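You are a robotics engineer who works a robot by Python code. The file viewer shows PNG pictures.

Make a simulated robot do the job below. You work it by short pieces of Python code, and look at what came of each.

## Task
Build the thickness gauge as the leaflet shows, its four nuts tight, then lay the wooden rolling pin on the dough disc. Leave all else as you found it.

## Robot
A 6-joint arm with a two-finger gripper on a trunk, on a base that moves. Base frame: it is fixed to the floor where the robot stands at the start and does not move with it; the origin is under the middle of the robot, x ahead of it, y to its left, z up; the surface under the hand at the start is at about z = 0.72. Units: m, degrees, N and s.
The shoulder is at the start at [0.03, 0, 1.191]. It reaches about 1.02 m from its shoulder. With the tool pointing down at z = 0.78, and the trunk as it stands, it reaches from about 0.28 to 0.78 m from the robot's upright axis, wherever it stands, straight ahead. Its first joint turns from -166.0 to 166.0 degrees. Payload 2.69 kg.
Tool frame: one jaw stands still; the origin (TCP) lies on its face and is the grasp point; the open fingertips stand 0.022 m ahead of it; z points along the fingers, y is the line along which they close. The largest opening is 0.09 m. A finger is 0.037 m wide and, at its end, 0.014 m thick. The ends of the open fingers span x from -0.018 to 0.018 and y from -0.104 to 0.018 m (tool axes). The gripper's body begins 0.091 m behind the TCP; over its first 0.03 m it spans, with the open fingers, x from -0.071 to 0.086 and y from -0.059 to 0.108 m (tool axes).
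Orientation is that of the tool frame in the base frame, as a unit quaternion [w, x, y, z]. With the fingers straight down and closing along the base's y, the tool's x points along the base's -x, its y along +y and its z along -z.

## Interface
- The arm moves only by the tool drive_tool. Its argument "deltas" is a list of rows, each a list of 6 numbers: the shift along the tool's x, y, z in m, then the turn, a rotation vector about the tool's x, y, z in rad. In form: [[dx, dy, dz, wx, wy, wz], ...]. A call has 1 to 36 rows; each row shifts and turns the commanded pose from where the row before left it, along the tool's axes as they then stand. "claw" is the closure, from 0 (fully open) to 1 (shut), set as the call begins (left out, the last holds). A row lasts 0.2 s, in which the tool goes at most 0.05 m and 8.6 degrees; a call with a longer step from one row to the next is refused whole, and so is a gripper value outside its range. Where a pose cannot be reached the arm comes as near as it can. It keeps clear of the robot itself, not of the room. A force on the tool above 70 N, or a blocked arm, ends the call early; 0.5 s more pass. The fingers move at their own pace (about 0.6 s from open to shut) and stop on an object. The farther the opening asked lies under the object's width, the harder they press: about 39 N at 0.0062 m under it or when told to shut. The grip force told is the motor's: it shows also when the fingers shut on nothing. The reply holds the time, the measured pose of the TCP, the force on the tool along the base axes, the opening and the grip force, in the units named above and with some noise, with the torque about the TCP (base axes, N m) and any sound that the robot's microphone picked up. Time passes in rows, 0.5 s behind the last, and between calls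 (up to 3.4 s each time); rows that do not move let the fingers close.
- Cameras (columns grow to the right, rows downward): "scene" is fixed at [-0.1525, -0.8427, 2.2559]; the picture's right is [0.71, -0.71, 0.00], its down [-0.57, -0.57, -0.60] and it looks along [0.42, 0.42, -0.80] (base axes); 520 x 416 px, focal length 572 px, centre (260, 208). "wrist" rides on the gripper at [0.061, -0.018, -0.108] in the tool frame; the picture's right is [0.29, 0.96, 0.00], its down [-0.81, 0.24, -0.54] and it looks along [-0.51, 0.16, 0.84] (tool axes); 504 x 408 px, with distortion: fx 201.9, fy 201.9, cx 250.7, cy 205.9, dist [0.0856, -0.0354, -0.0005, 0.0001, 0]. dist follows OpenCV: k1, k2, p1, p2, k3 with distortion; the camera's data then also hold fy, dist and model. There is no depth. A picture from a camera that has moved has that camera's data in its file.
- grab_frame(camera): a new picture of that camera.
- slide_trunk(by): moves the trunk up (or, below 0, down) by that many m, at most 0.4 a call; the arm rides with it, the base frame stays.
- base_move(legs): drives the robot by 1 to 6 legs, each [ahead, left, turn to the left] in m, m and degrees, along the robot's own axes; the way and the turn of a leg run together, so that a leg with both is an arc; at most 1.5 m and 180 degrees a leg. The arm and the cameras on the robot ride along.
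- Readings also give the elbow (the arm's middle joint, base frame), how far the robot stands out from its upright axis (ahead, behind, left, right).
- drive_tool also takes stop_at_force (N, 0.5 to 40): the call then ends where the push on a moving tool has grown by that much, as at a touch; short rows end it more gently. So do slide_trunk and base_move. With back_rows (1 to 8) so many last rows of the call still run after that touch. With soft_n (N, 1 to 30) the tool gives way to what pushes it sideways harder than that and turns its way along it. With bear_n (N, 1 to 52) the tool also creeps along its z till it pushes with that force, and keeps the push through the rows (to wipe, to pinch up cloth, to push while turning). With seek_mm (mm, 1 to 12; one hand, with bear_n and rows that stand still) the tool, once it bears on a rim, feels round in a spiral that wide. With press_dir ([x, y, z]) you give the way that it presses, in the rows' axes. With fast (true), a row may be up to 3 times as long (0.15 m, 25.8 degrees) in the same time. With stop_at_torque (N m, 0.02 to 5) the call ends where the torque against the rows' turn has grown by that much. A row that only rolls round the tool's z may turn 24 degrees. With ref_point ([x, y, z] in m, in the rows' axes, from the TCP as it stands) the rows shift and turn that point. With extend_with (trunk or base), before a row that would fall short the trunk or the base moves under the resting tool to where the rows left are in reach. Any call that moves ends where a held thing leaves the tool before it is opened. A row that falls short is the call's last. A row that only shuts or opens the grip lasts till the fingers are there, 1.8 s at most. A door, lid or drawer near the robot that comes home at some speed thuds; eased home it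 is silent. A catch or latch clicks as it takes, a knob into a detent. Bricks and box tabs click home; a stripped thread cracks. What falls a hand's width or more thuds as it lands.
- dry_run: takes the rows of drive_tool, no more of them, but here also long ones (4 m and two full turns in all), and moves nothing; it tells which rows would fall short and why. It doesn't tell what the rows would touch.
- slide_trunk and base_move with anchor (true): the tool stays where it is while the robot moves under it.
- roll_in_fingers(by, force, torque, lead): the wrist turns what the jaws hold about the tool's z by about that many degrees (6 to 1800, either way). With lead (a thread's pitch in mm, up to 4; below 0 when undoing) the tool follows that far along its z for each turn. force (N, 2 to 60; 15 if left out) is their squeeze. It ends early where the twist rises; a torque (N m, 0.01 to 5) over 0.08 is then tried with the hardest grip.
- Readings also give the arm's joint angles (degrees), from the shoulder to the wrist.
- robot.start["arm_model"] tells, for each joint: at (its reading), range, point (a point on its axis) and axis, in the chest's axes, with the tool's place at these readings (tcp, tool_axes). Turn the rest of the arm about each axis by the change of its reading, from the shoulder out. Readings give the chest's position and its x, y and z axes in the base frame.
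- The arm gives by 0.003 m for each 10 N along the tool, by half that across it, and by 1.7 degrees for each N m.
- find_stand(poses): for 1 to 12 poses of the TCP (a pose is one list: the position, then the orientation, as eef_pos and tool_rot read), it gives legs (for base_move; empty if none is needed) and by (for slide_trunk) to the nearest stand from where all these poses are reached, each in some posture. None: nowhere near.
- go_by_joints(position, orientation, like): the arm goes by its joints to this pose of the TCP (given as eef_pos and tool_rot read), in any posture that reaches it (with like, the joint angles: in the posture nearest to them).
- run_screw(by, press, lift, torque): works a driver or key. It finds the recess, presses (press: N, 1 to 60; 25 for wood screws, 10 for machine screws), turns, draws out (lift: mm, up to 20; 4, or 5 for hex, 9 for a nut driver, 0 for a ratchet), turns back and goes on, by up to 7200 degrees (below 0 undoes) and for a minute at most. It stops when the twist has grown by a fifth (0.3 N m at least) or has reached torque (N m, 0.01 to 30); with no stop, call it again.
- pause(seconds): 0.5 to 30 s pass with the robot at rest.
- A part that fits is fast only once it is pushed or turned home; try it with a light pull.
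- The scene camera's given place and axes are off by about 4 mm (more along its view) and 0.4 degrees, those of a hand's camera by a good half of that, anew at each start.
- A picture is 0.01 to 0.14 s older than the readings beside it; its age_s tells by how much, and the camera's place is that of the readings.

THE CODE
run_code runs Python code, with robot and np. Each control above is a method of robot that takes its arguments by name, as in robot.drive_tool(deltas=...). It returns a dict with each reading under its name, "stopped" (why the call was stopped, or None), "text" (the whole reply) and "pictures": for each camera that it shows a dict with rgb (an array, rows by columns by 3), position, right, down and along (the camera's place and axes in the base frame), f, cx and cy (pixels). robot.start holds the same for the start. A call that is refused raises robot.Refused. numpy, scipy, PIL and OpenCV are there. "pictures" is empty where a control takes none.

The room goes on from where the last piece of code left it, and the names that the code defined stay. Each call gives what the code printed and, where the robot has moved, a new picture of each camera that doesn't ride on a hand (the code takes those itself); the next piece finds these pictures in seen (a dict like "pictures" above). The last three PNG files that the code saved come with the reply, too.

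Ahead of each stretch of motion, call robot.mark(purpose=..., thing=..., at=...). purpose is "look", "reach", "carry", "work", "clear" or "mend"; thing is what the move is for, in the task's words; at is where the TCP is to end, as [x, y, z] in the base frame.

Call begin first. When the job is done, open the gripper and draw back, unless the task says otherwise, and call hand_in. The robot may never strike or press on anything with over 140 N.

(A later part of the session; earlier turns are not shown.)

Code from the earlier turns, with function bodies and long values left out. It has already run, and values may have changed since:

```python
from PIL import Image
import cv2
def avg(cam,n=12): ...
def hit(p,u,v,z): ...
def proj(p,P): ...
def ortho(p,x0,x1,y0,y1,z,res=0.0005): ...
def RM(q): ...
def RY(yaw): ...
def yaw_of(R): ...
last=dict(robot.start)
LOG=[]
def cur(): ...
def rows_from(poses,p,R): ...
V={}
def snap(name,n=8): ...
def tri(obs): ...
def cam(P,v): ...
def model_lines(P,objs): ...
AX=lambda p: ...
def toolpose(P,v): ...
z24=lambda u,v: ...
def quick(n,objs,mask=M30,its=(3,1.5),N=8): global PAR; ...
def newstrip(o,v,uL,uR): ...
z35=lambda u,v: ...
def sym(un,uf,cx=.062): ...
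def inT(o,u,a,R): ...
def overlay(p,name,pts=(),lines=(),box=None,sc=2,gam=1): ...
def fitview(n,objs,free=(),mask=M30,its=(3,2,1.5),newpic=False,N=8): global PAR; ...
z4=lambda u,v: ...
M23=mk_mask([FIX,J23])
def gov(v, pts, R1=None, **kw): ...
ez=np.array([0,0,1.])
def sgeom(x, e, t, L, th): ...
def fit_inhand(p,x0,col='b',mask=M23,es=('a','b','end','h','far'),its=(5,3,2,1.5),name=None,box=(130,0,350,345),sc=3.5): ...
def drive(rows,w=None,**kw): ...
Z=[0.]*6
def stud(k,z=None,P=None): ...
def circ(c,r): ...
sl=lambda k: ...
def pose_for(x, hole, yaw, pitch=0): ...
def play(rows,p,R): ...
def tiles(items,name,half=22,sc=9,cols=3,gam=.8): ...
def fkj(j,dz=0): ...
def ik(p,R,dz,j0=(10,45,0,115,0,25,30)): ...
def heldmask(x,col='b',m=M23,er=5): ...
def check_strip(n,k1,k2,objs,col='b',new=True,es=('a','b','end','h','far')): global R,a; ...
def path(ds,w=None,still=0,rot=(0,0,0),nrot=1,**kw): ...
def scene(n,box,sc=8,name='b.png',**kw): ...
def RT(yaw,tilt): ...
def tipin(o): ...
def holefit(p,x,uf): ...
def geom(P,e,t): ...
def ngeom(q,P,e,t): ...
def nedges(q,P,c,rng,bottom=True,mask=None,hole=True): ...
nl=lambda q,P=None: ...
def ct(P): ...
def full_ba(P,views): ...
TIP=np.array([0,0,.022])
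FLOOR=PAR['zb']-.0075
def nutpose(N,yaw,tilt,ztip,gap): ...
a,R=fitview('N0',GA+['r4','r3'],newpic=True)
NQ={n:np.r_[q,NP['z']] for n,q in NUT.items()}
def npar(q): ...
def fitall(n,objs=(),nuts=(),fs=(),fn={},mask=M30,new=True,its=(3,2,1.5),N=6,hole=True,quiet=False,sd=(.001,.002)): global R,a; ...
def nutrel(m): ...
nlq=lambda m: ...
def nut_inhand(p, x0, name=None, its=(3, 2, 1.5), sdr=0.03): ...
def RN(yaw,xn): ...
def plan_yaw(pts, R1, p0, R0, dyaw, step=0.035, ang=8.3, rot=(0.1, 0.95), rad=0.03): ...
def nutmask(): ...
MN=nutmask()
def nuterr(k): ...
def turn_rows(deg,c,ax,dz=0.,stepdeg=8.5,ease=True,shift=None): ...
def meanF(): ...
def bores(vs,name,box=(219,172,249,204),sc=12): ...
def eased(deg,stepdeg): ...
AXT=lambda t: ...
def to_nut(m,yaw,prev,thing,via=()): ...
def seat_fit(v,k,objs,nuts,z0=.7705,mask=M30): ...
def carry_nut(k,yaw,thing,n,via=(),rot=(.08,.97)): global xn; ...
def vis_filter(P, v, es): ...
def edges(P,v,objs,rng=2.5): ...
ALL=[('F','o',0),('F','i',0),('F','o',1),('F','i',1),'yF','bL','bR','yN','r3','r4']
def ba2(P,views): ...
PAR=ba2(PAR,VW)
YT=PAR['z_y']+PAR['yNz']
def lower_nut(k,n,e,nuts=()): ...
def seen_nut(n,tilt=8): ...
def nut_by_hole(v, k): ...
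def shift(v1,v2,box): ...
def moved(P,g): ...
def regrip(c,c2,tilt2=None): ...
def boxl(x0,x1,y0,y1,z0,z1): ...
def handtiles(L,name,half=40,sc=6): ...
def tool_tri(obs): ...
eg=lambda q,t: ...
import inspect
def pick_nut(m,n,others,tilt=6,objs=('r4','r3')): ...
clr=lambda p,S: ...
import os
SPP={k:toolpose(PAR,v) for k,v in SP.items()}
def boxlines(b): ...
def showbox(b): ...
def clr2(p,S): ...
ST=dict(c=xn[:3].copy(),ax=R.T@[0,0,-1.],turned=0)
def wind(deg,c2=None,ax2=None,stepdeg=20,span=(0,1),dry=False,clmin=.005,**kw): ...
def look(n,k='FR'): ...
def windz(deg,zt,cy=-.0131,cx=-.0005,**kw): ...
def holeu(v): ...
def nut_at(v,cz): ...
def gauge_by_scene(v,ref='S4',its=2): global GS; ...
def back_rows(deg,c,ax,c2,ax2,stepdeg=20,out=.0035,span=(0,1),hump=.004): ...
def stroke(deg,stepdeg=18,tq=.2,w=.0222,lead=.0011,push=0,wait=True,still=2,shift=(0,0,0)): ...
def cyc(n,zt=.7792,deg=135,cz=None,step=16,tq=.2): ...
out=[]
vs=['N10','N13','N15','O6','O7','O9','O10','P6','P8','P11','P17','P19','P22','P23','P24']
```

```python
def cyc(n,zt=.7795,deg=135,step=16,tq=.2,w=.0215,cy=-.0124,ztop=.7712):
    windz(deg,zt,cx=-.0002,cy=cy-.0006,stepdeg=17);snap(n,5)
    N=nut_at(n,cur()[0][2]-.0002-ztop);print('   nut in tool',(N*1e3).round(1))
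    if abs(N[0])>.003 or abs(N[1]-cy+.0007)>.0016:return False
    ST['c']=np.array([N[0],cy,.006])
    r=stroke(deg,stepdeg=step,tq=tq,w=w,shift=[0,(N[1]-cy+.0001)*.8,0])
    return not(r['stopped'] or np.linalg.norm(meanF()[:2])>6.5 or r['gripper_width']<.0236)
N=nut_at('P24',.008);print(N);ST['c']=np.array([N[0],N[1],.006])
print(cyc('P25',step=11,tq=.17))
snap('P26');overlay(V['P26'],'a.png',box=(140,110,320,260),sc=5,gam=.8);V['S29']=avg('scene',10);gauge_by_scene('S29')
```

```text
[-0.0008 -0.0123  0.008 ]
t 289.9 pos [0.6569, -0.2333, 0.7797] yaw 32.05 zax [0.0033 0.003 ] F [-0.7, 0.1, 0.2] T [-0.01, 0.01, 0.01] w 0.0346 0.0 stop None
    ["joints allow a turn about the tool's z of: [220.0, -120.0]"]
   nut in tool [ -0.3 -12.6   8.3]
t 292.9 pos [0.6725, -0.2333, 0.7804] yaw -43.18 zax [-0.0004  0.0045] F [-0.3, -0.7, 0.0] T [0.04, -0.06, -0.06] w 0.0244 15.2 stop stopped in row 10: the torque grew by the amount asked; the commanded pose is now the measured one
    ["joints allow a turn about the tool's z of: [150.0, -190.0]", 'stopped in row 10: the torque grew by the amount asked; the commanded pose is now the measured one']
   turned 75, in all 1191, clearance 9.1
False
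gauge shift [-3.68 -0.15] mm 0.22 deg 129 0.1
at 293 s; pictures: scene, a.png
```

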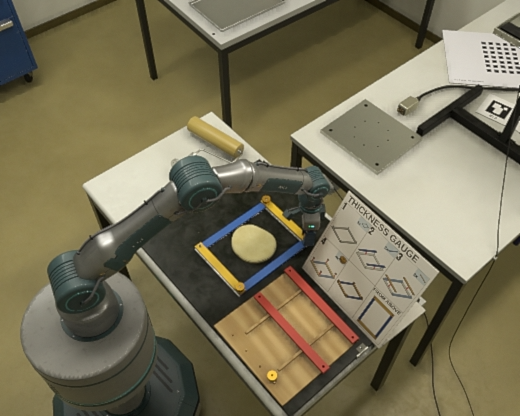

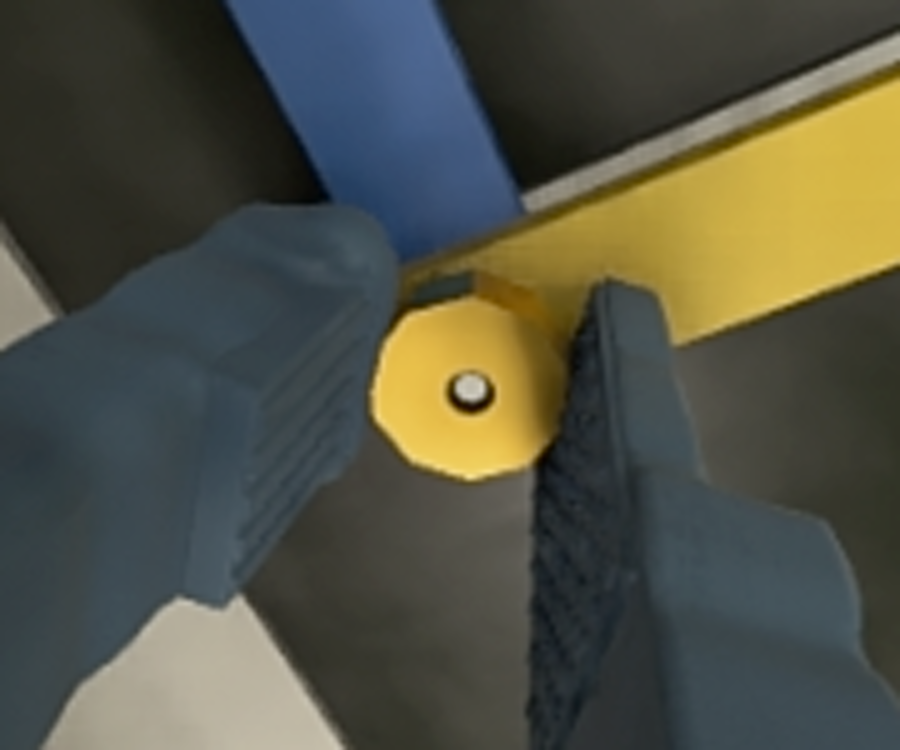

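```python
fitall('P26',ALL,mask=MN,new=False);N=nut_at('P26',a[2]-.7706);print(N,R.T@(stud('FR',.7706)-a))
S_=RT(-43.2,6);c2=np.array([0,-.0119,.0070]);p_=stud('FR',.7706)-S_@c2;print(clr2(p_,S_),(p_+S_@TIP)[2]-YT)
assert clr(p_,S_)>.0055
regrip(N,c2,6)
fitall('P27',ALL,mask=MN);print(nut_at('P27',.007),R.T@(stud('FR',.7706)-a),'tip',(a+R@TIP)[2]-YT,clr(a,R))
overlay(V['P27'],'a.png',box=(140,110,320,260),sc=5,gam=.8)
```

```text
P26 206 res 0.17 tool [ 0.6721 -0.2343  0.7789] yaw -43.35 [0.001  0.0051] minus reading [-0.4 -1.  -1.5]
[ 0.0002 -0.0121  0.0083] [ 0.0003 -0.0126  0.0083]
(np.float64(0.006048749965232972), array([-0.019 , -0.062 , -0.0667])) 0.001308713038018272
t 293.9 pos [0.6727, -0.2343, 0.7802] yaw -43.25 zax [0.0728 0.0807] F [0.2, 0.4, 0.1] T [0.03, -0.03, 0.0] w 0.0305 0.1 stop None
    ["joints allow a turn about the tool's z of: [150.0, -190.0]"]
P27 301 res 0.15 tool [ 0.6712 -0.234   0.7785] yaw -43.29 [0.071  0.0749] minus reading [-1.5  0.3 -1.7]
[-0.0007 -0.0124  0.007 ] [-0.0005 -0.0129  0.0066] tip 0.0010015720110202464 0.007118774969629267
at 294 s; pictures: scene, a.png
```

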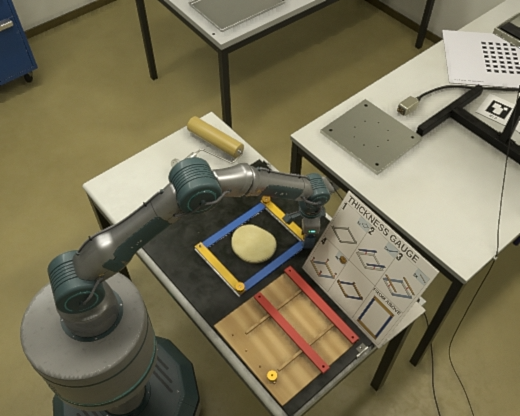

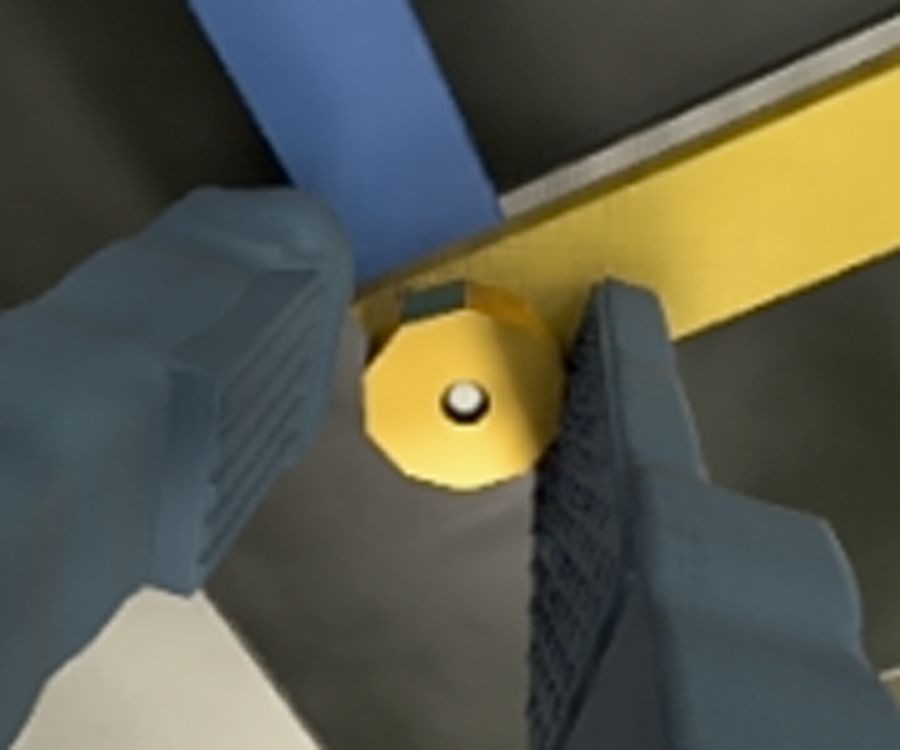

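```python
ST['c']=np.array([-.0006,-.012,.007])
r=stroke(50,stepdeg=4,tq=.5,w=.016)
snap('P28');overlay(V['P28'],'a.png',box=(140,110,320,260),sc=5,gam=.8);V['S30']=avg('scene',10);gauge_by_scene('S30')
for l in LOG:
    if l['stopped'] and 'torque' in l['stopped']:print(l['clock'],l['stopped'][:20],l['torque'],l['gripper_width'],l['finger_force'],round(yaw_of(RM(l['tool_rot'])),1))
```

```text
t 298.0 pos [0.6743, -0.2391, 0.7795] yaw -65.87 zax [0.0886 0.0449] F [-0.1, -0.6, 0.4] T [0.0, 0.12, 0.03] w 0.0236 38.1 stop stopped in row 9: the torque grew by the amount asked; the commanded pose is now the measured one
    ["joints allow a turn about the tool's z of: [130.0, -210.0]", 'stopped in row 9: the torque grew by the amount asked; the commanded pose is now the measured one']
   turned 23, in all 1214, clearance 7.6
gauge shift [-3.77 -0.08] mm 0.16 deg 125 0.1
152.1 stopped in row 17: t [0.03, 0.01, -0.07] 0.0244 14.6 -119.2
161.5 stopped in row 6: th [0.04, 0.08, 0.09] 0.0246 34.7 -134.7
211.9 stopped in row 15: t [-0.11, 0.05, -0.08] 0.0244 15.6 13.1
217.1 stopped in row 10: t [-0.16, 0.06, 0.07] 0.0245 34.4 -13.9
292.9 stopped in row 10: t [0.04, -0.06, -0.06] 0.0244 15.2 -43.2
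298.0 stopped in row 9: th [0.0, 0.12, 0.03] 0.0236 38.1 -65.9
at 298 s; pictures: scene, a.png
```

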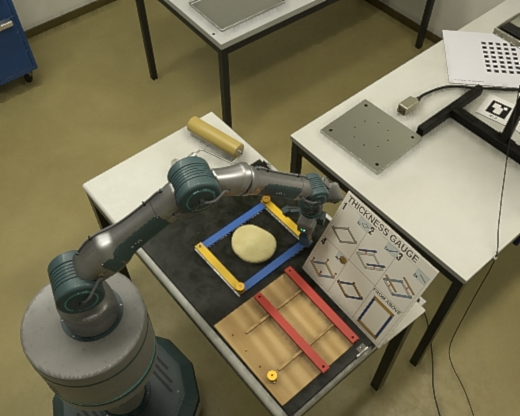

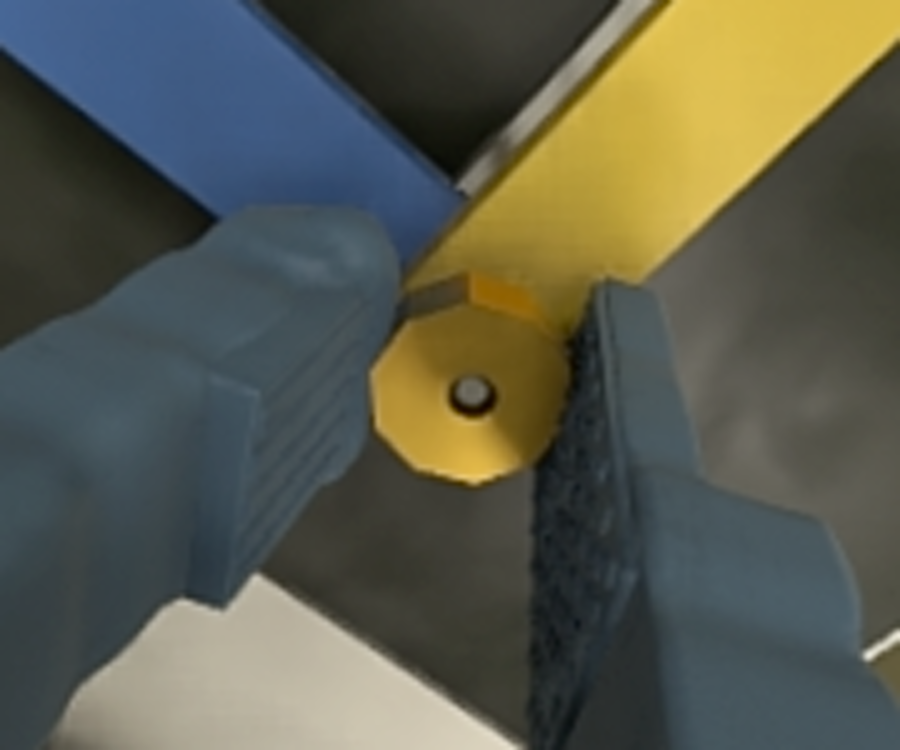

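```python
def to_nut(m,yaw,thing,via=()):
    p0,R0_=cur();out=RY(yaw_of(R0_))[:,1]*.0035;q=NQ[m]
    gp,gR=nutpose([q[0],q[1],q[3]],yaw,6,q[3]+.009,.0045)
    rows=[Z]+rows_from([(p0+out+.002*ez,R0_)],p0,R0_)
    rows2=plan_yaw([p0+out+.042*ez+[0,.004,0],*via,gp+[0,0,.02],gp],gR,p0+out+.002*ez,R0_,yaw-yaw_of(R0_),step=.04,rot=(.12,.92),rad=.025)
    ps_=play(np.array(rows+rows2),p0,R0_);cl=[round(clr(*q)*1e3) for q in ps_];print(cl,[p.round(3).tolist() for p,_ in ps_[:6]]);assert min(cl)>12
    dr=robot.dry_run(deltas=rows+rows2)['text'];print(len(rows2),dr);assert'every row'in dr
    robot.mark(purpose='reach',thing=thing,at=[float(gp[0]),float(gp[1]),0.768])
    drive(rows+rows2+[Z,Z],w=.034)
to_nut('n4',-100.6,'fourth nut',via=[[.5,-.21,.83]])
fitall('Q0',('r4','r3'),['n4']);t,an=nutrel('n4')
overlay(cam(PAR,'Q0'),'a.png',lines=nlq(NQ['n4']),sc=2,gam=.8)
```

```text
[19, 20, 23, 33, 42, 45, 58, 78, 91, 109, 128, 148, 167, 187, 207, 225, 235, 229] [[0.674, -0.239, 0.78], [0.677, -0.238, 0.782], [0.677, -0.236, 0.797], [0.663, -0.232, 0.821], [0.624, -0.227, 0.824], [0.585, -0.221, 0.826]]
16 every row is in reach
t 302.3 pos [0.2822, -0.4746, 0.7898] yaw -100.89 zax [ 0.1073 -0.0202] F [-0.4, 0.9, -0.2] T [0.0, 0.01, 0.01] w 0.0341 0.0 stop None
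    ['mean force: [0.28, -0.04, -0.54]', "joints allow a turn about the tool's z of: [140.0, -200.0]"]
Q0 344 res 0.12 tool [ 0.2826 -0.4754  0.7894] yaw -100.80 [ 0.1054 -0.0209] minus reading [ 0.4 -0.8 -0.4]
n4 top in tool (mm) [  0.08 -14.94  28.13] gap 2.05 flat off 0.2 top z 0.7598 tip z 0.7675
Traceback (most recent call last):
  File "code133", line 12, in <module>
    overlay(cam(PAR,'Q0'),'a.png',lines=nlq(NQ['n4']),sc=2,gam=.8)
                                        ~~~^^^^^^^^^^
  File "code69", line 26, in <lambda>
    nlq=lambda m:nl(NQ[m],npar(NQ[m]))
                    ~~^^^
TypeError: unhashable type: 'numpy.ndarray'
at 302 s; pictures: scene
```

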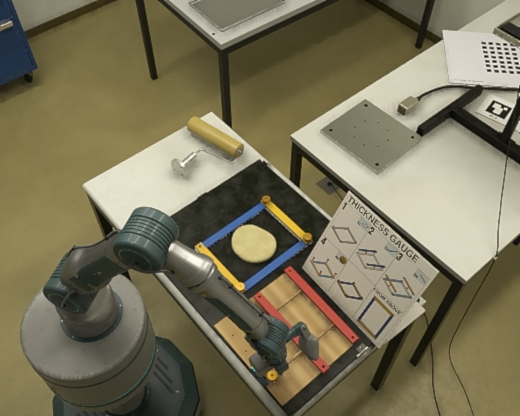

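```python
overlay(cam(PAR,'Q0'),'a.png',lines=nlq('n4'),sc=2,gam=.8);V['S31']=avg('scene',16);gauge_by_scene('S31')
```

```text
gauge shift [-3.55 -0.06] mm 0.21 deg 123 0.09
at 302 s; pictures: a.png
```

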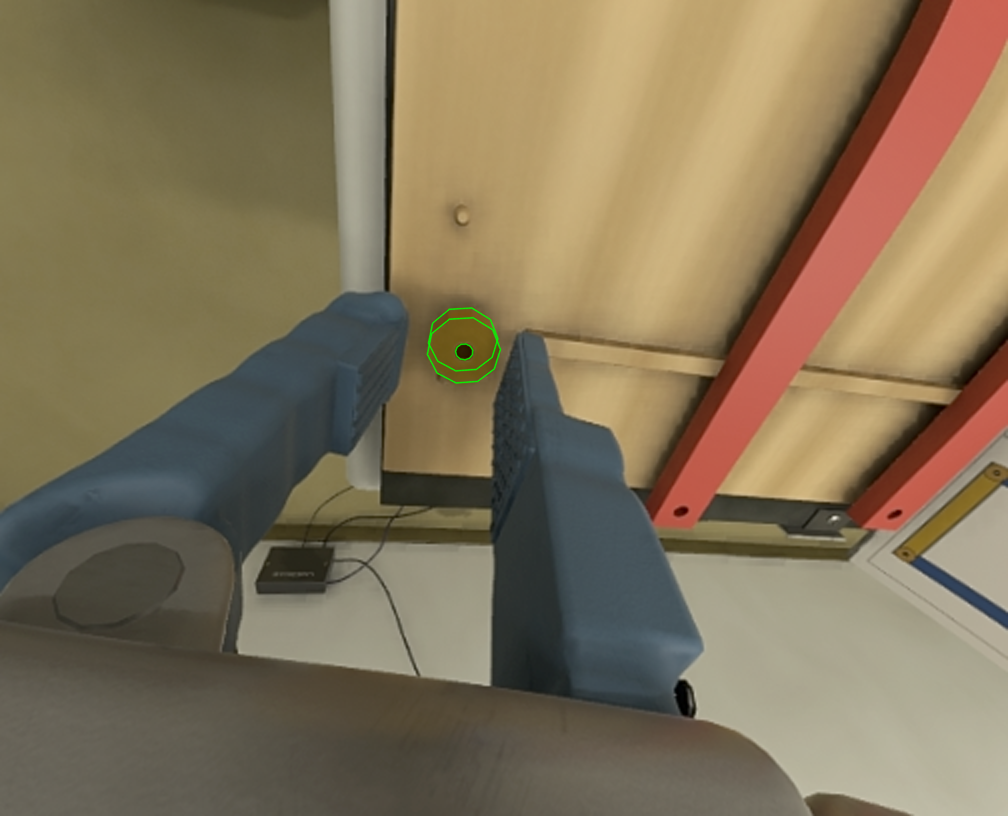

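```python
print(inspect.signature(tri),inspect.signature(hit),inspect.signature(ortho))
q=NQ['n4'];tp,tR=nutpose([q[0],q[1],q[3]],yaw_of(R),6,FLOOR+.0005,.0011)
fp=lambda x0,x1,y0,y1,z:tp+np.array([[x0,y0,z],[x1,y0,z],[x1,y1,z],[x0,y1,z],[x0,y0,z]])@tR.T
ls=[fp(-.012,.012,0,.008,.022),fp(-.018,.018,0,.0185,.016),fp(-.018,.018,-.034,-.05,.016)]
overlay(cam(PAR,'P2'),'a.png',lines=ls,box=(130,200,330,330),sc=6,gam=.8)
overlay(cam(PAR,'S30'),'b.png',lines=ls,box=(245,345,305,395),sc=16,gam=.8)
print(hit(cam(PAR,'P2'),234,258.5,FLOOR+.005),tp,ls[0])
```

```text
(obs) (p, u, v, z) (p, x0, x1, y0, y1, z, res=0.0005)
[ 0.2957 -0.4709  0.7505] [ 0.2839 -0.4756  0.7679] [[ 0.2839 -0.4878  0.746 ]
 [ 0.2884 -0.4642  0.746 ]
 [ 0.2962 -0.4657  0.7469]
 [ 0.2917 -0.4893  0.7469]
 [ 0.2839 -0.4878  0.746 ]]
at 302 s; pictures: a.png, b.png
```

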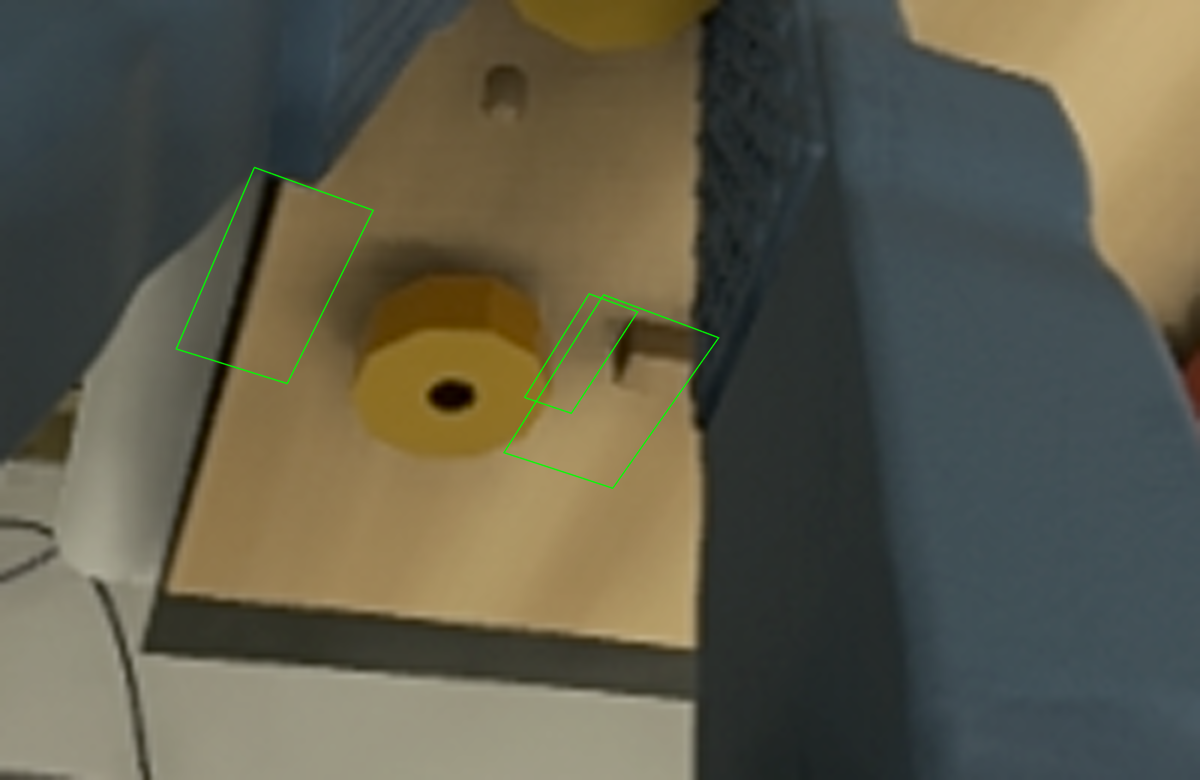

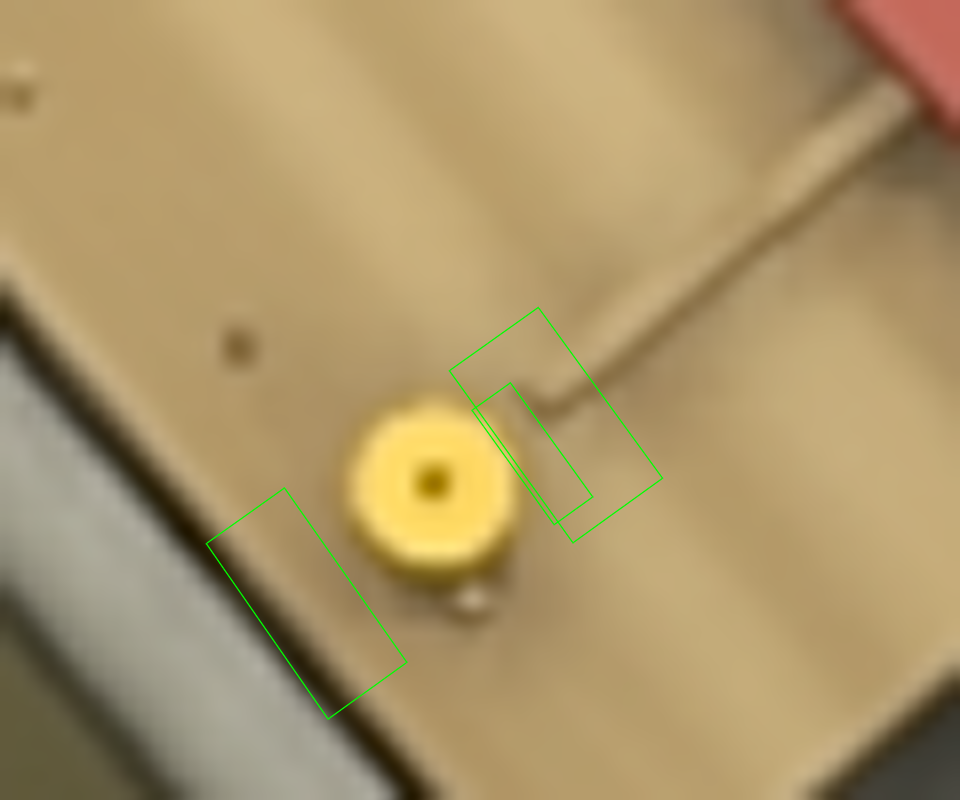

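```python
overlay(cam(PAR,'Q0'),'a.png',box=(195,140,295,210),sc=10,gam=.8)
overlay(cam(PAR,'P0'),'b.png',box=(170,200,270,270),sc=10,gam=.8)
p_,S_=SPP['S'];ls=[p_+l@S_.T for l in boxlines((-.012,.012,0,.0185,.022,.0))]
u0=proj(cam(PAR,'S'),p_)[0].astype(int);out=[]
for L_ in([],ls):overlay(cam(PAR,'S'),'t.png',lines=L_,box=(u0[0]-20,u0[1]-25,u0[0]+20,u0[1]+15),sc=14,gam=.6);out.append(np.array(Image.open('t.png')))
os.remove('t.png');Image.fromarray(np.hstack(out)).save('c.png')
```

```text
at 302 s; pictures: a.png, b.png, c.png
```

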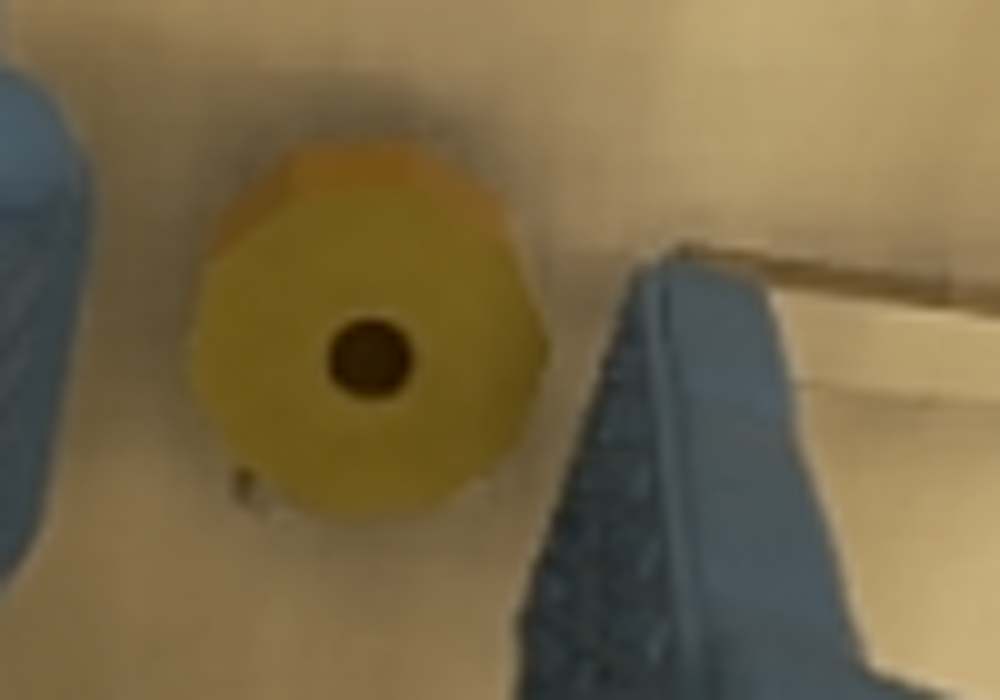

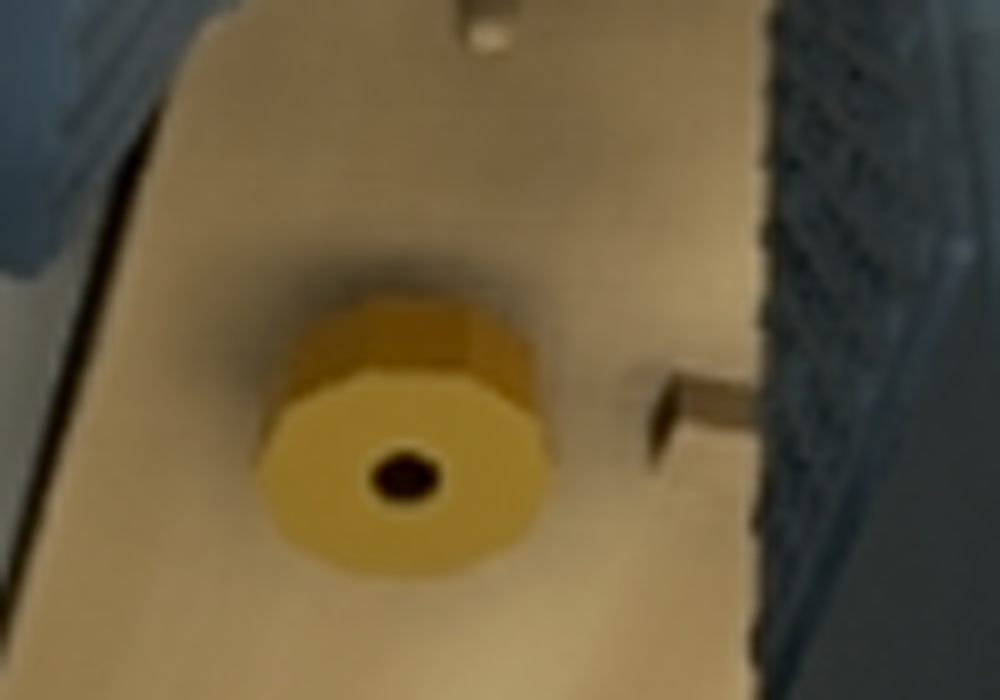

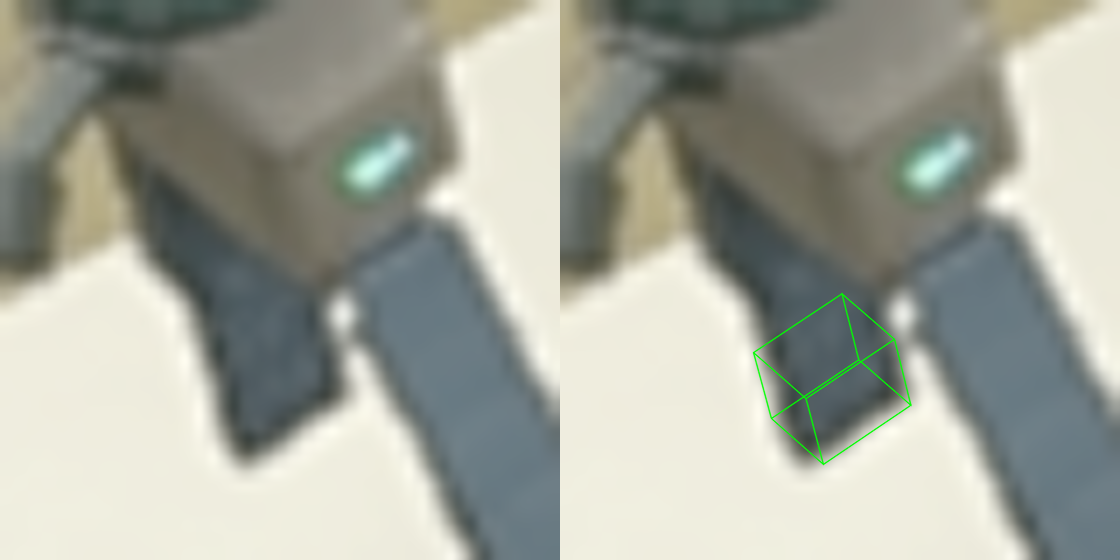

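```python
cP=cam(PAR,'P0');r1=hit(cP,237.3,237.1,FLOOR);r2=hit(cP,234.7,241.3,FLOOR);print(r1,r2)
peg=tri([(cam(PAR,'Q0'),221,189.5),(cam(PAR,'S30'),274,382)]);print(peg)
peg=np.array(peg[0] if isinstance(peg,tuple) else peg);print(hit(cam(PAR,'Q0'),221,189.5,FLOOR+.008))
rd=np.array([np.cos(np.radians(-6)),np.sin(np.radians(-6)),0]);RL=np.array([r1+(r2-r1)*f+rd*g for f in(0,.5,1) for g in np.arange(0,.04,.002)])
def bd(P,x0,x1,y0,y1):return np.hypot(np.maximum(0,np.maximum(x0-P[:,0],P[:,0]-x1)),np.maximum(0,np.maximum(y0-P[:,1],P[:,1]-y1))).min()
Nn_=np.array([q[0],q[1],0])
for yw in(-20,-30,-40,-50,-60,-100,-120,-125,-130,-135,-140,-145):
  for dx in(-.003,0,.003):
    S_=RY(yw);A_=(RL-Nn_)@S_;B_=(peg[None]-Nn_)@S_
    print(yw,dx,'rail %.1f'%(bd(A_,-.015+dx,.015+dx,.0135,.032)*1e3),'peg-fixed %.1f'%(bd(B_,-.015+dx,.015+dx,.013,.032)*1e3-2.5),'peg-hinged %.1f'%(bd(B_,-.0185+dx,.0185+dx,-.04,-.012)*1e3-2.5),end=' | ')
  print()
```

```text
[ 0.2963 -0.4686  0.7455] [ 0.2952 -0.4746  0.7455]
Traceback (most recent call last):
  File "code137", line 2, in <module>
    peg=tri([(cam(PAR,'Q0'),221,189.5),(cam(PAR,'S30'),274,382)]);print(peg)
  File "code8", line 14, in tri
    for p,u in obs:
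        ^^^
ValueError: too many values to unpack (expected 2)
at 302 s; pictures: none, as the robot has not moved
```

```python
peg=tri([(cam(PAR,'Q0'),(221,189.5)),(cam(PAR,'S30'),(274,382))]);print(peg)
peg=np.array(peg[0] if isinstance(peg,tuple) else peg);print(hit(cam(PAR,'Q0'),221,189.5,FLOOR+.008))
rd=np.array([np.cos(np.radians(-6)),np.sin(np.radians(-6)),0]);RL=np.array([r1+(r2-r1)*f+rd*g for f in(0,.5,1.2) for g in np.arange(0,.04,.002)])
def bd(P,x0,x1,y0,y1):return np.hypot(np.maximum(0,np.maximum(x0-P[:,0],P[:,0]-x1)),np.maximum(0,np.maximum(y0-P[:,1],P[:,1]-y1))).min()
Nn_=np.array([q[0],q[1],0])
for yw in(-20,-30,-40,-50,-60,-100,-120,-125,-130,-135,-140,-145):
  for dx in(-.003,0,.003):
    S_=RY(yw);A_=(RL-Nn_)@S_;B_=(peg[None]-Nn_)@S_
    print(yw,dx,'rail %.1f'%(bd(A_,-.015+dx,.015+dx,.0135,.032)*1e3),'peg-fixed %.1f'%(bd(B_,-.015+dx,.015+dx,.013,.032)*1e3-2.5),'peg-hinged %.1f'%(bd(B_,-.0185+dx,.0185+dx,-.04,-.012)*1e3-2.5),end=' | ')
  print()
```

```text
[ 0.2631 -0.4888  0.7534]
[ 0.2634 -0.4888  0.7535]
-20 -0.003 rail 4.3 peg-fixed 27.9 peg-hinged -2.5 | -20 0 rail 7.3 peg-fixed 27.9 peg-hinged -2.5 | -20 0.003 rail 10.3 peg-fixed 27.9 peg-hinged -2.5 | 
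-30 -0.003 rail 1.7 peg-fixed 28.0 peg-hinged -2.5 | -30 0 rail 4.7 peg-fixed 28.0 peg-hinged -2.5 | -30 0.003 rail 7.7 peg-fixed 28.0 peg-hinged -2.5 | 
-40 -0.003 rail 0.0 peg-fixed 27.6 peg-hinged -2.5 | -40 0 rail 1.5 peg-fixed 27.6 peg-hinged -2.5 | -40 0.003 rail 4.5 peg-fixed 27.6 peg-hinged -2.5 | 
-50 -0.003 rail 0.0 peg-fixed 26.6 peg-hinged -2.5 | -50 0 rail 0.0 peg-fixed 26.6 peg-hinged -2.5 | -50 0.003 rail 0.9 peg-fixed 26.6 peg-hinged -2.5 | 
-60 -0.003 rail 0.0 peg-fixed 25.1 peg-hinged -2.5 | -60 0 rail 0.0 peg-fixed 25.1 peg-hinged -2.5 | -60 0.003 rail 0.0 peg-fixed 25.1 peg-hinged -2.5 | 
-100 -0.003 rail 0.0 peg-fixed 15.5 peg-hinged 4.5 | -100 0 rail 0.0 peg-fixed 15.6 peg-hinged 4.5 | -100 0.003 rail 0.0 peg-fixed 16.1 peg-hinged 4.6 | 
-120 -0.003 rail 0.0 peg-fixed 9.5 peg-hinged 10.5 | -120 0 rail 0.0 peg-fixed 9.7 peg-hinged 10.5 | -120 0.003 rail 0.0 peg-fixed 10.7 peg-hinged 10.7 | 
-125 -0.003 rail 0.0 peg-fixed 7.9 peg-hinged 12.1 | -125 0 rail 0.0 peg-fixed 8.2 peg-hinged 12.1 | -125 0.003 rail 0.0 peg-fixed 9.2 peg-hinged 12.2 | 
-130 -0.003 rail 1.4 peg-fixed 6.4 peg-hinged 13.6 | -130 0 rail 0.0 peg-fixed 6.7 peg-hinged 13.6 | -130 0.003 rail 0.0 peg-fixed 7.8 peg-hinged 13.7 | 
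-135 -0.003 rail 3.1 peg-fixed 5.0 peg-hinged 15.0 | -135 0 rail 0.1 peg-fixed 5.1 peg-hinged 15.0 | -135 0.003 rail 0.0 peg-fixed 6.3 peg-hinged 15.1 | 
-140 -0.003 rail 4.7 peg-fixed 3.5 peg-hinged 16.5 | -140 0 rail 1.7 peg-fixed 3.6 peg-hinged 16.5 | -140 0.003 rail 0.0 peg-fixed 4.8 peg-hinged 16.5 | 
-145 -0.003 rail 6.1 peg-fixed 2.1 peg-hinged 17.9 | -145 0 rail 3.1 peg-fixed 2.2 peg-hinged 17.9 | -145 0.003 rail 0.1 peg-fixed 3.3 peg-hinged 17.9 |
at 302 s; pictures: none, as the robot has not moved
```

```python
q=NQ['n4'];poses=[]
for f in(.12,.31,.5,.69,.88,1):
    p_,S_=nutpose([q[0],q[1],q[3]],-100.8-41.2*f,6,.7675-.0035*f,.002);poses.append((p_-S_[:,0]*.001*f,S_))
rows=rows_from(poses,a,R);print(robot.dry_run(deltas=rows)['text'],np.degrees(np.linalg.norm(np.array(rows)[:,3:],axis=1)))
drive(rows+[Z]);fitall('Q1',('r4','r3'),['n4']);t,an=nutrel('n4')
overlay(cam(PAR,'Q1'),'a.png',lines=nlq('n4'),pts=[r1,r2,peg],sc=2,gam=.8)
```

```text
every row is in reach [4.9457 7.828  7.828  7.828  7.828  4.944 ]
t 303.9 pos [0.2786, -0.4824, 0.7863] yaw -142.10 zax [ 0.0709 -0.0834] F [0.2, -0.6, -0.2] T [-0.02, 0.01, 0.02] w 0.0341 0.0 stop None
    ["joints allow a turn about the tool's z of: [90.0, -250.0]"]
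Q1 200 res 0.17 tool [ 0.2787 -0.483   0.7853] yaw -141.93 [ 0.0712 -0.0828] minus reading [ 0.1 -0.6 -1. ]
n4 top in tool (mm) [ -0.11 -15.26  23.96] gap 2.36 flat off 5.4 top z 0.7598 tip z 0.7634
at 304 s; pictures: scene, a.png
```

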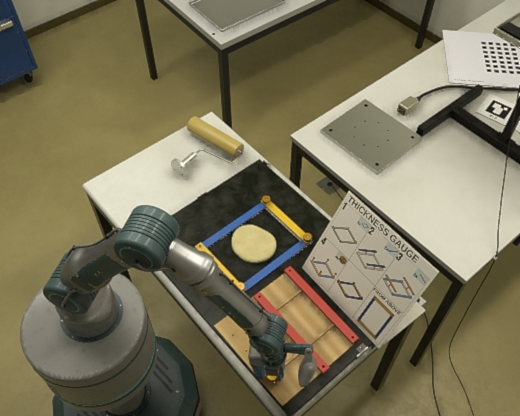

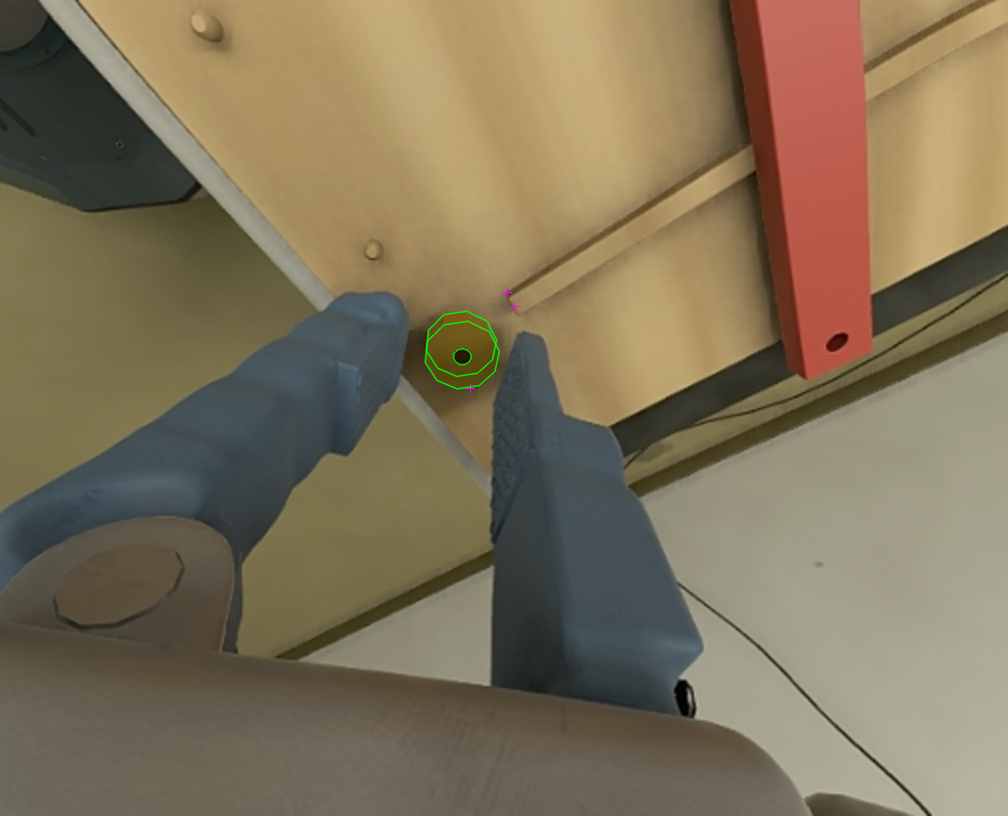

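```python
pg2=hit(cam(PAR,'Q1'),186.5,125,FLOOR+.008);rel=(pg2-Nn_)@RY(yaw_of(R));print(rel);assert rel[0]>.0225
if pick_nut('n4','Q2',[]):
    fitall('Q3',('r4','r3'),['n4'],fn={'n4':(0,1,2)},mask=M23); t,an=nutrel('n4'); y=nut_inhand(V['Q3'],np.r_[t,np.radians(6),0,np.radians(an)],'a.png')
```

```text
[ 0.0261 -0.0346 -0.7535]
t 305.5 pos [0.279, -0.4826, 0.7681] yaw -142.14 zax [ 0.0683 -0.0821] F [0.5, -1.1, 0.1] T [-0.01, 0.03, -0.02] w 0.0341 0.0 stop None
    ["joints allow a turn about the tool's z of: [90.0, -250.0]"]
Q2a 221 res 0.16 tool [ 0.2793 -0.4831  0.7675] yaw -141.88 [ 0.0721 -0.0816] minus reading [ 0.3 -0.5 -0.6]
n4 top in tool (mm) [ -0.46 -13.77   6.22] gap 0.88 flat off 5.3 top z 0.7598 tip z 0.7456
t 306.5 pos [0.2785, -0.4822, 0.7681] yaw -142.15 zax [ 0.0638 -0.0815] F [-0.2, -0.2, -0.5] T [-0.01, -0.01, 0.0] w 0.0259 22.4 stop None
    ['mean force: [-0.31, -0.28, 0.6]', "joints allow a turn about the tool's z of: [90.0, -250.0]"]
Q3 216 res 0.16 tool [ 0.279 -0.483  0.767] yaw -141.93 [ 0.0724 -0.0817] minus reading [ 0.5 -0.8 -1.1]
n4 top in tool (mm) [ -0.04 -12.75   5.81] gap -0.15 flat off 4.0 top z 0.7598 tip z 0.7451
nut in hand [ -0.24 -12.73   6.15] [ 4.5  -0.23  5.06] res 0.15 44
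at 307 s; pictures: scene, a.png
```

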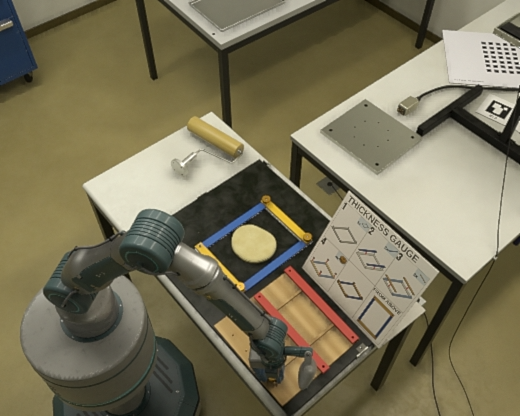

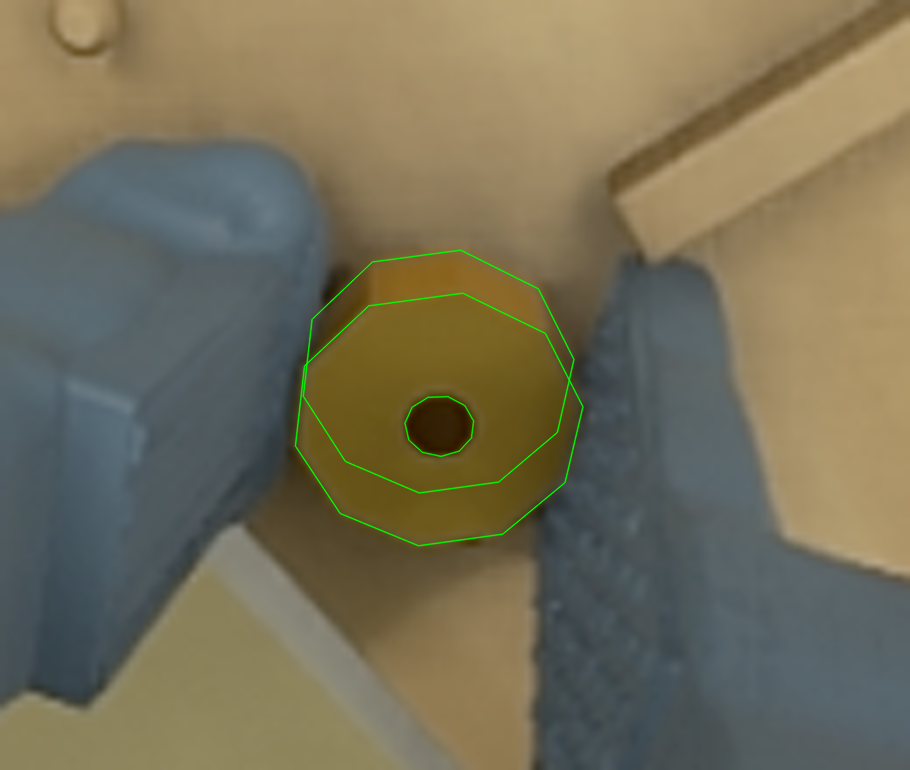

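```python
carry_nut('NL',35,'fourth nut','Q4')
fitall('Q4',ALL,mask=MN,new=False); e=nuterr('NL')
overlay(cam(PAR,'Q4'),'a.png',pts=[stud('NL')],sc=2,gam=.8)
```

```text
25 0.19789708681024765 every row is in reach
t 312.1 pos [0.4018, -0.0143, 0.7962] yaw 34.95 zax [-0.0623  0.085 ] F [0.6, 0.4, 0.0] T [0.0, 0.0, -0.01] w 0.0259 22.5 stop None
    ['mean force: [0.16, 0.48, -0.67]', "joints allow a turn about the tool's z of: [220.0, -120.0]"]
[5.2, 19.3, 0.0, 131.9, 8.4, 33.0, -47.4]
nut in hand [ -0.06 -12.72   5.98] [ 6.01 -0.15  6.12] res 0.14 48
Q4 100 res 0.12 tool [ 0.4002 -0.0177  0.8006] yaw 34.78 [-0.064   0.0862] minus reading [-1.6 -3.4  4.4]
nut mouth - stud tip (mm) [-0.85 -2.11 10.89] lean [-0.25  0.02]
at 312 s; pictures: scene, a.png
```

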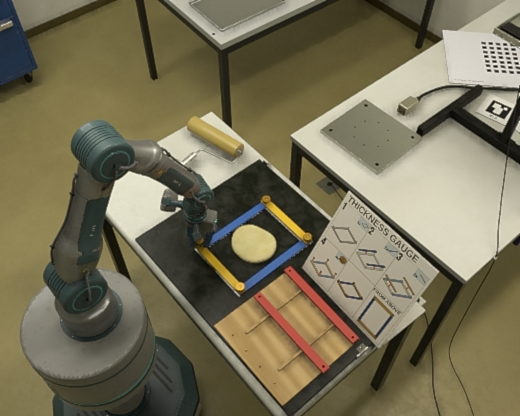

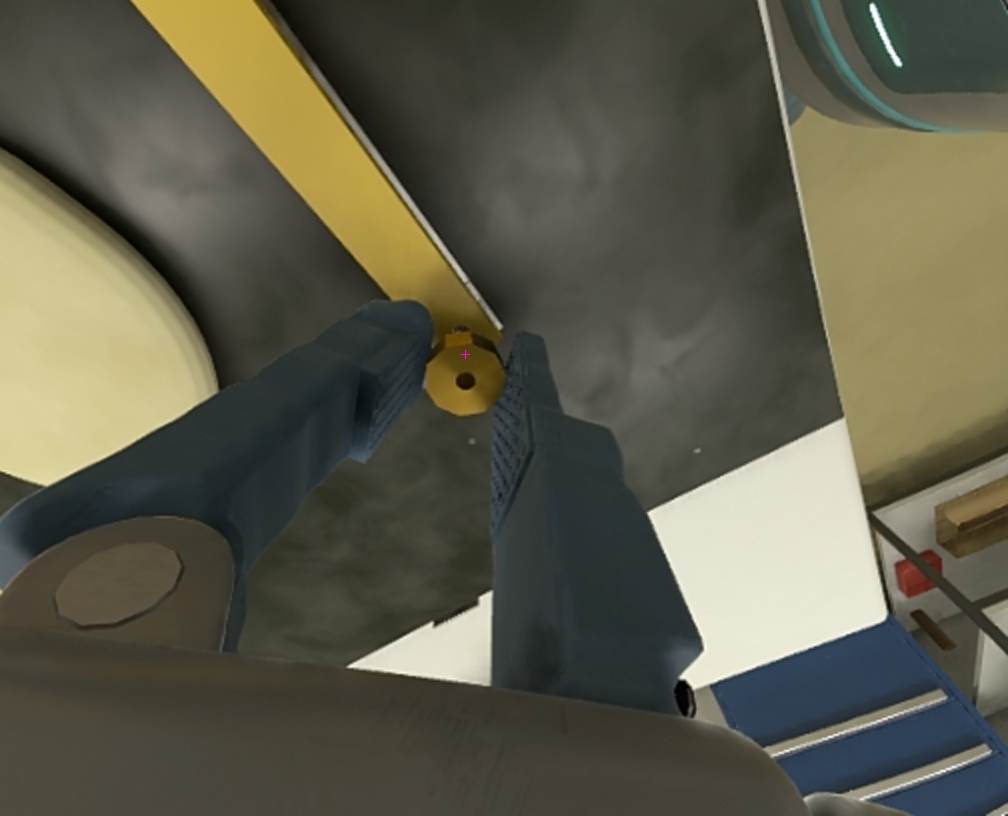

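```python
print({k:round(float(v),5) for k,v in PAR.items() if not k.startswith('d')})
V['Q4']=snap('Q4',20)
overlay(cam(PAR,'Q4'),'a.png',box=(195,135,275,195),sc=13,gam=.6)
```

```text
{'fx': 0.53566, 'fy': -0.13424, 'fa': -0.0811, 'fz': 0.74153, 'ao': 0.15013, 'bo': 0.11004, 'ai': 0.12211, 'bi': 0.08614, 'sa': 0.13612, 'sb': 0.09816, 'zt': 0.76812, 'zb': 0.75302, 'z_b': 0.75862, 'z_r': 0.76368, 'z_y': 0.76054, 'hw': 0.0119, 'ex': 0.01194, 'rh': 0.00382, 'y1x': 0.31797, 'y1y': -0.40351, 'y1a': 1.48539, 'b1x': 0.35758, 'b1y': -0.40714, 'b1a': 1.48495, 'r1x': 0.398, 'r1y': -0.41054, 'r1a': 1.48478, 'y2x': 0.43844, 'y2y': -0.4141, 'y2a': 1.4853, 'b2x': 0.48091, 'b2y': -0.4182, 'b2a': 1.48506, 'r2x': 0.51941, 'r2y': -0.42087, 'r2a': 1.48491, 'c0': -0.00078, 'S0': -0.0006, 'c1': 0.00015, 'S1': 0.00303, 'c2': -0.00426, 'S2': 0.00554, 'c3': 0.00493, 'S3': -0.00056, 'c4': 0.00289, 'S4': 0.00429, 'c5': 0.00422, 'S5': -0.00053, 'b3x': 0.47374, 'b3y': -0.41785, 'b3a': 1.48514, 'r3x': 0.52222, 'r3y': -0.42112, 'r3a': 1.45453, 'b4x': 0.47216, 'b4y': -0.41787, 'b4a': 1.49573, 'b5x': 0.47317, 'b5y': -0.41656, 'b5a': 1.48386, 'bLx': 0.54363, 'bLy': -0.03618, 'bLa': -0.0795, 'bRx': 0.52772, 'bRy': -0.23189, 'bRa': -0.07358, 'bLz': -0.01093, 'bRz': -0.01093, 'y3x': 0.43653, 'y3y': -0.41327, 'y3a': 1.50446, 'r4x': 0.39831, 'r4y': -0.41894, 'r4a': 1.47298, 'y5x': 0.44918, 'y5y': -0.412, 'y5a': 1.50028, 'yNx': 0.40011, 'yNy': -0.12403, 'yNa': 1.49368, 'yNz': -0.00492, 'yFx': 0.67067, 'yFy': -0.14512, 'yFa': 1.49016, 'yFz': -0.00492}
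at 312 s; pictures: a.png
```

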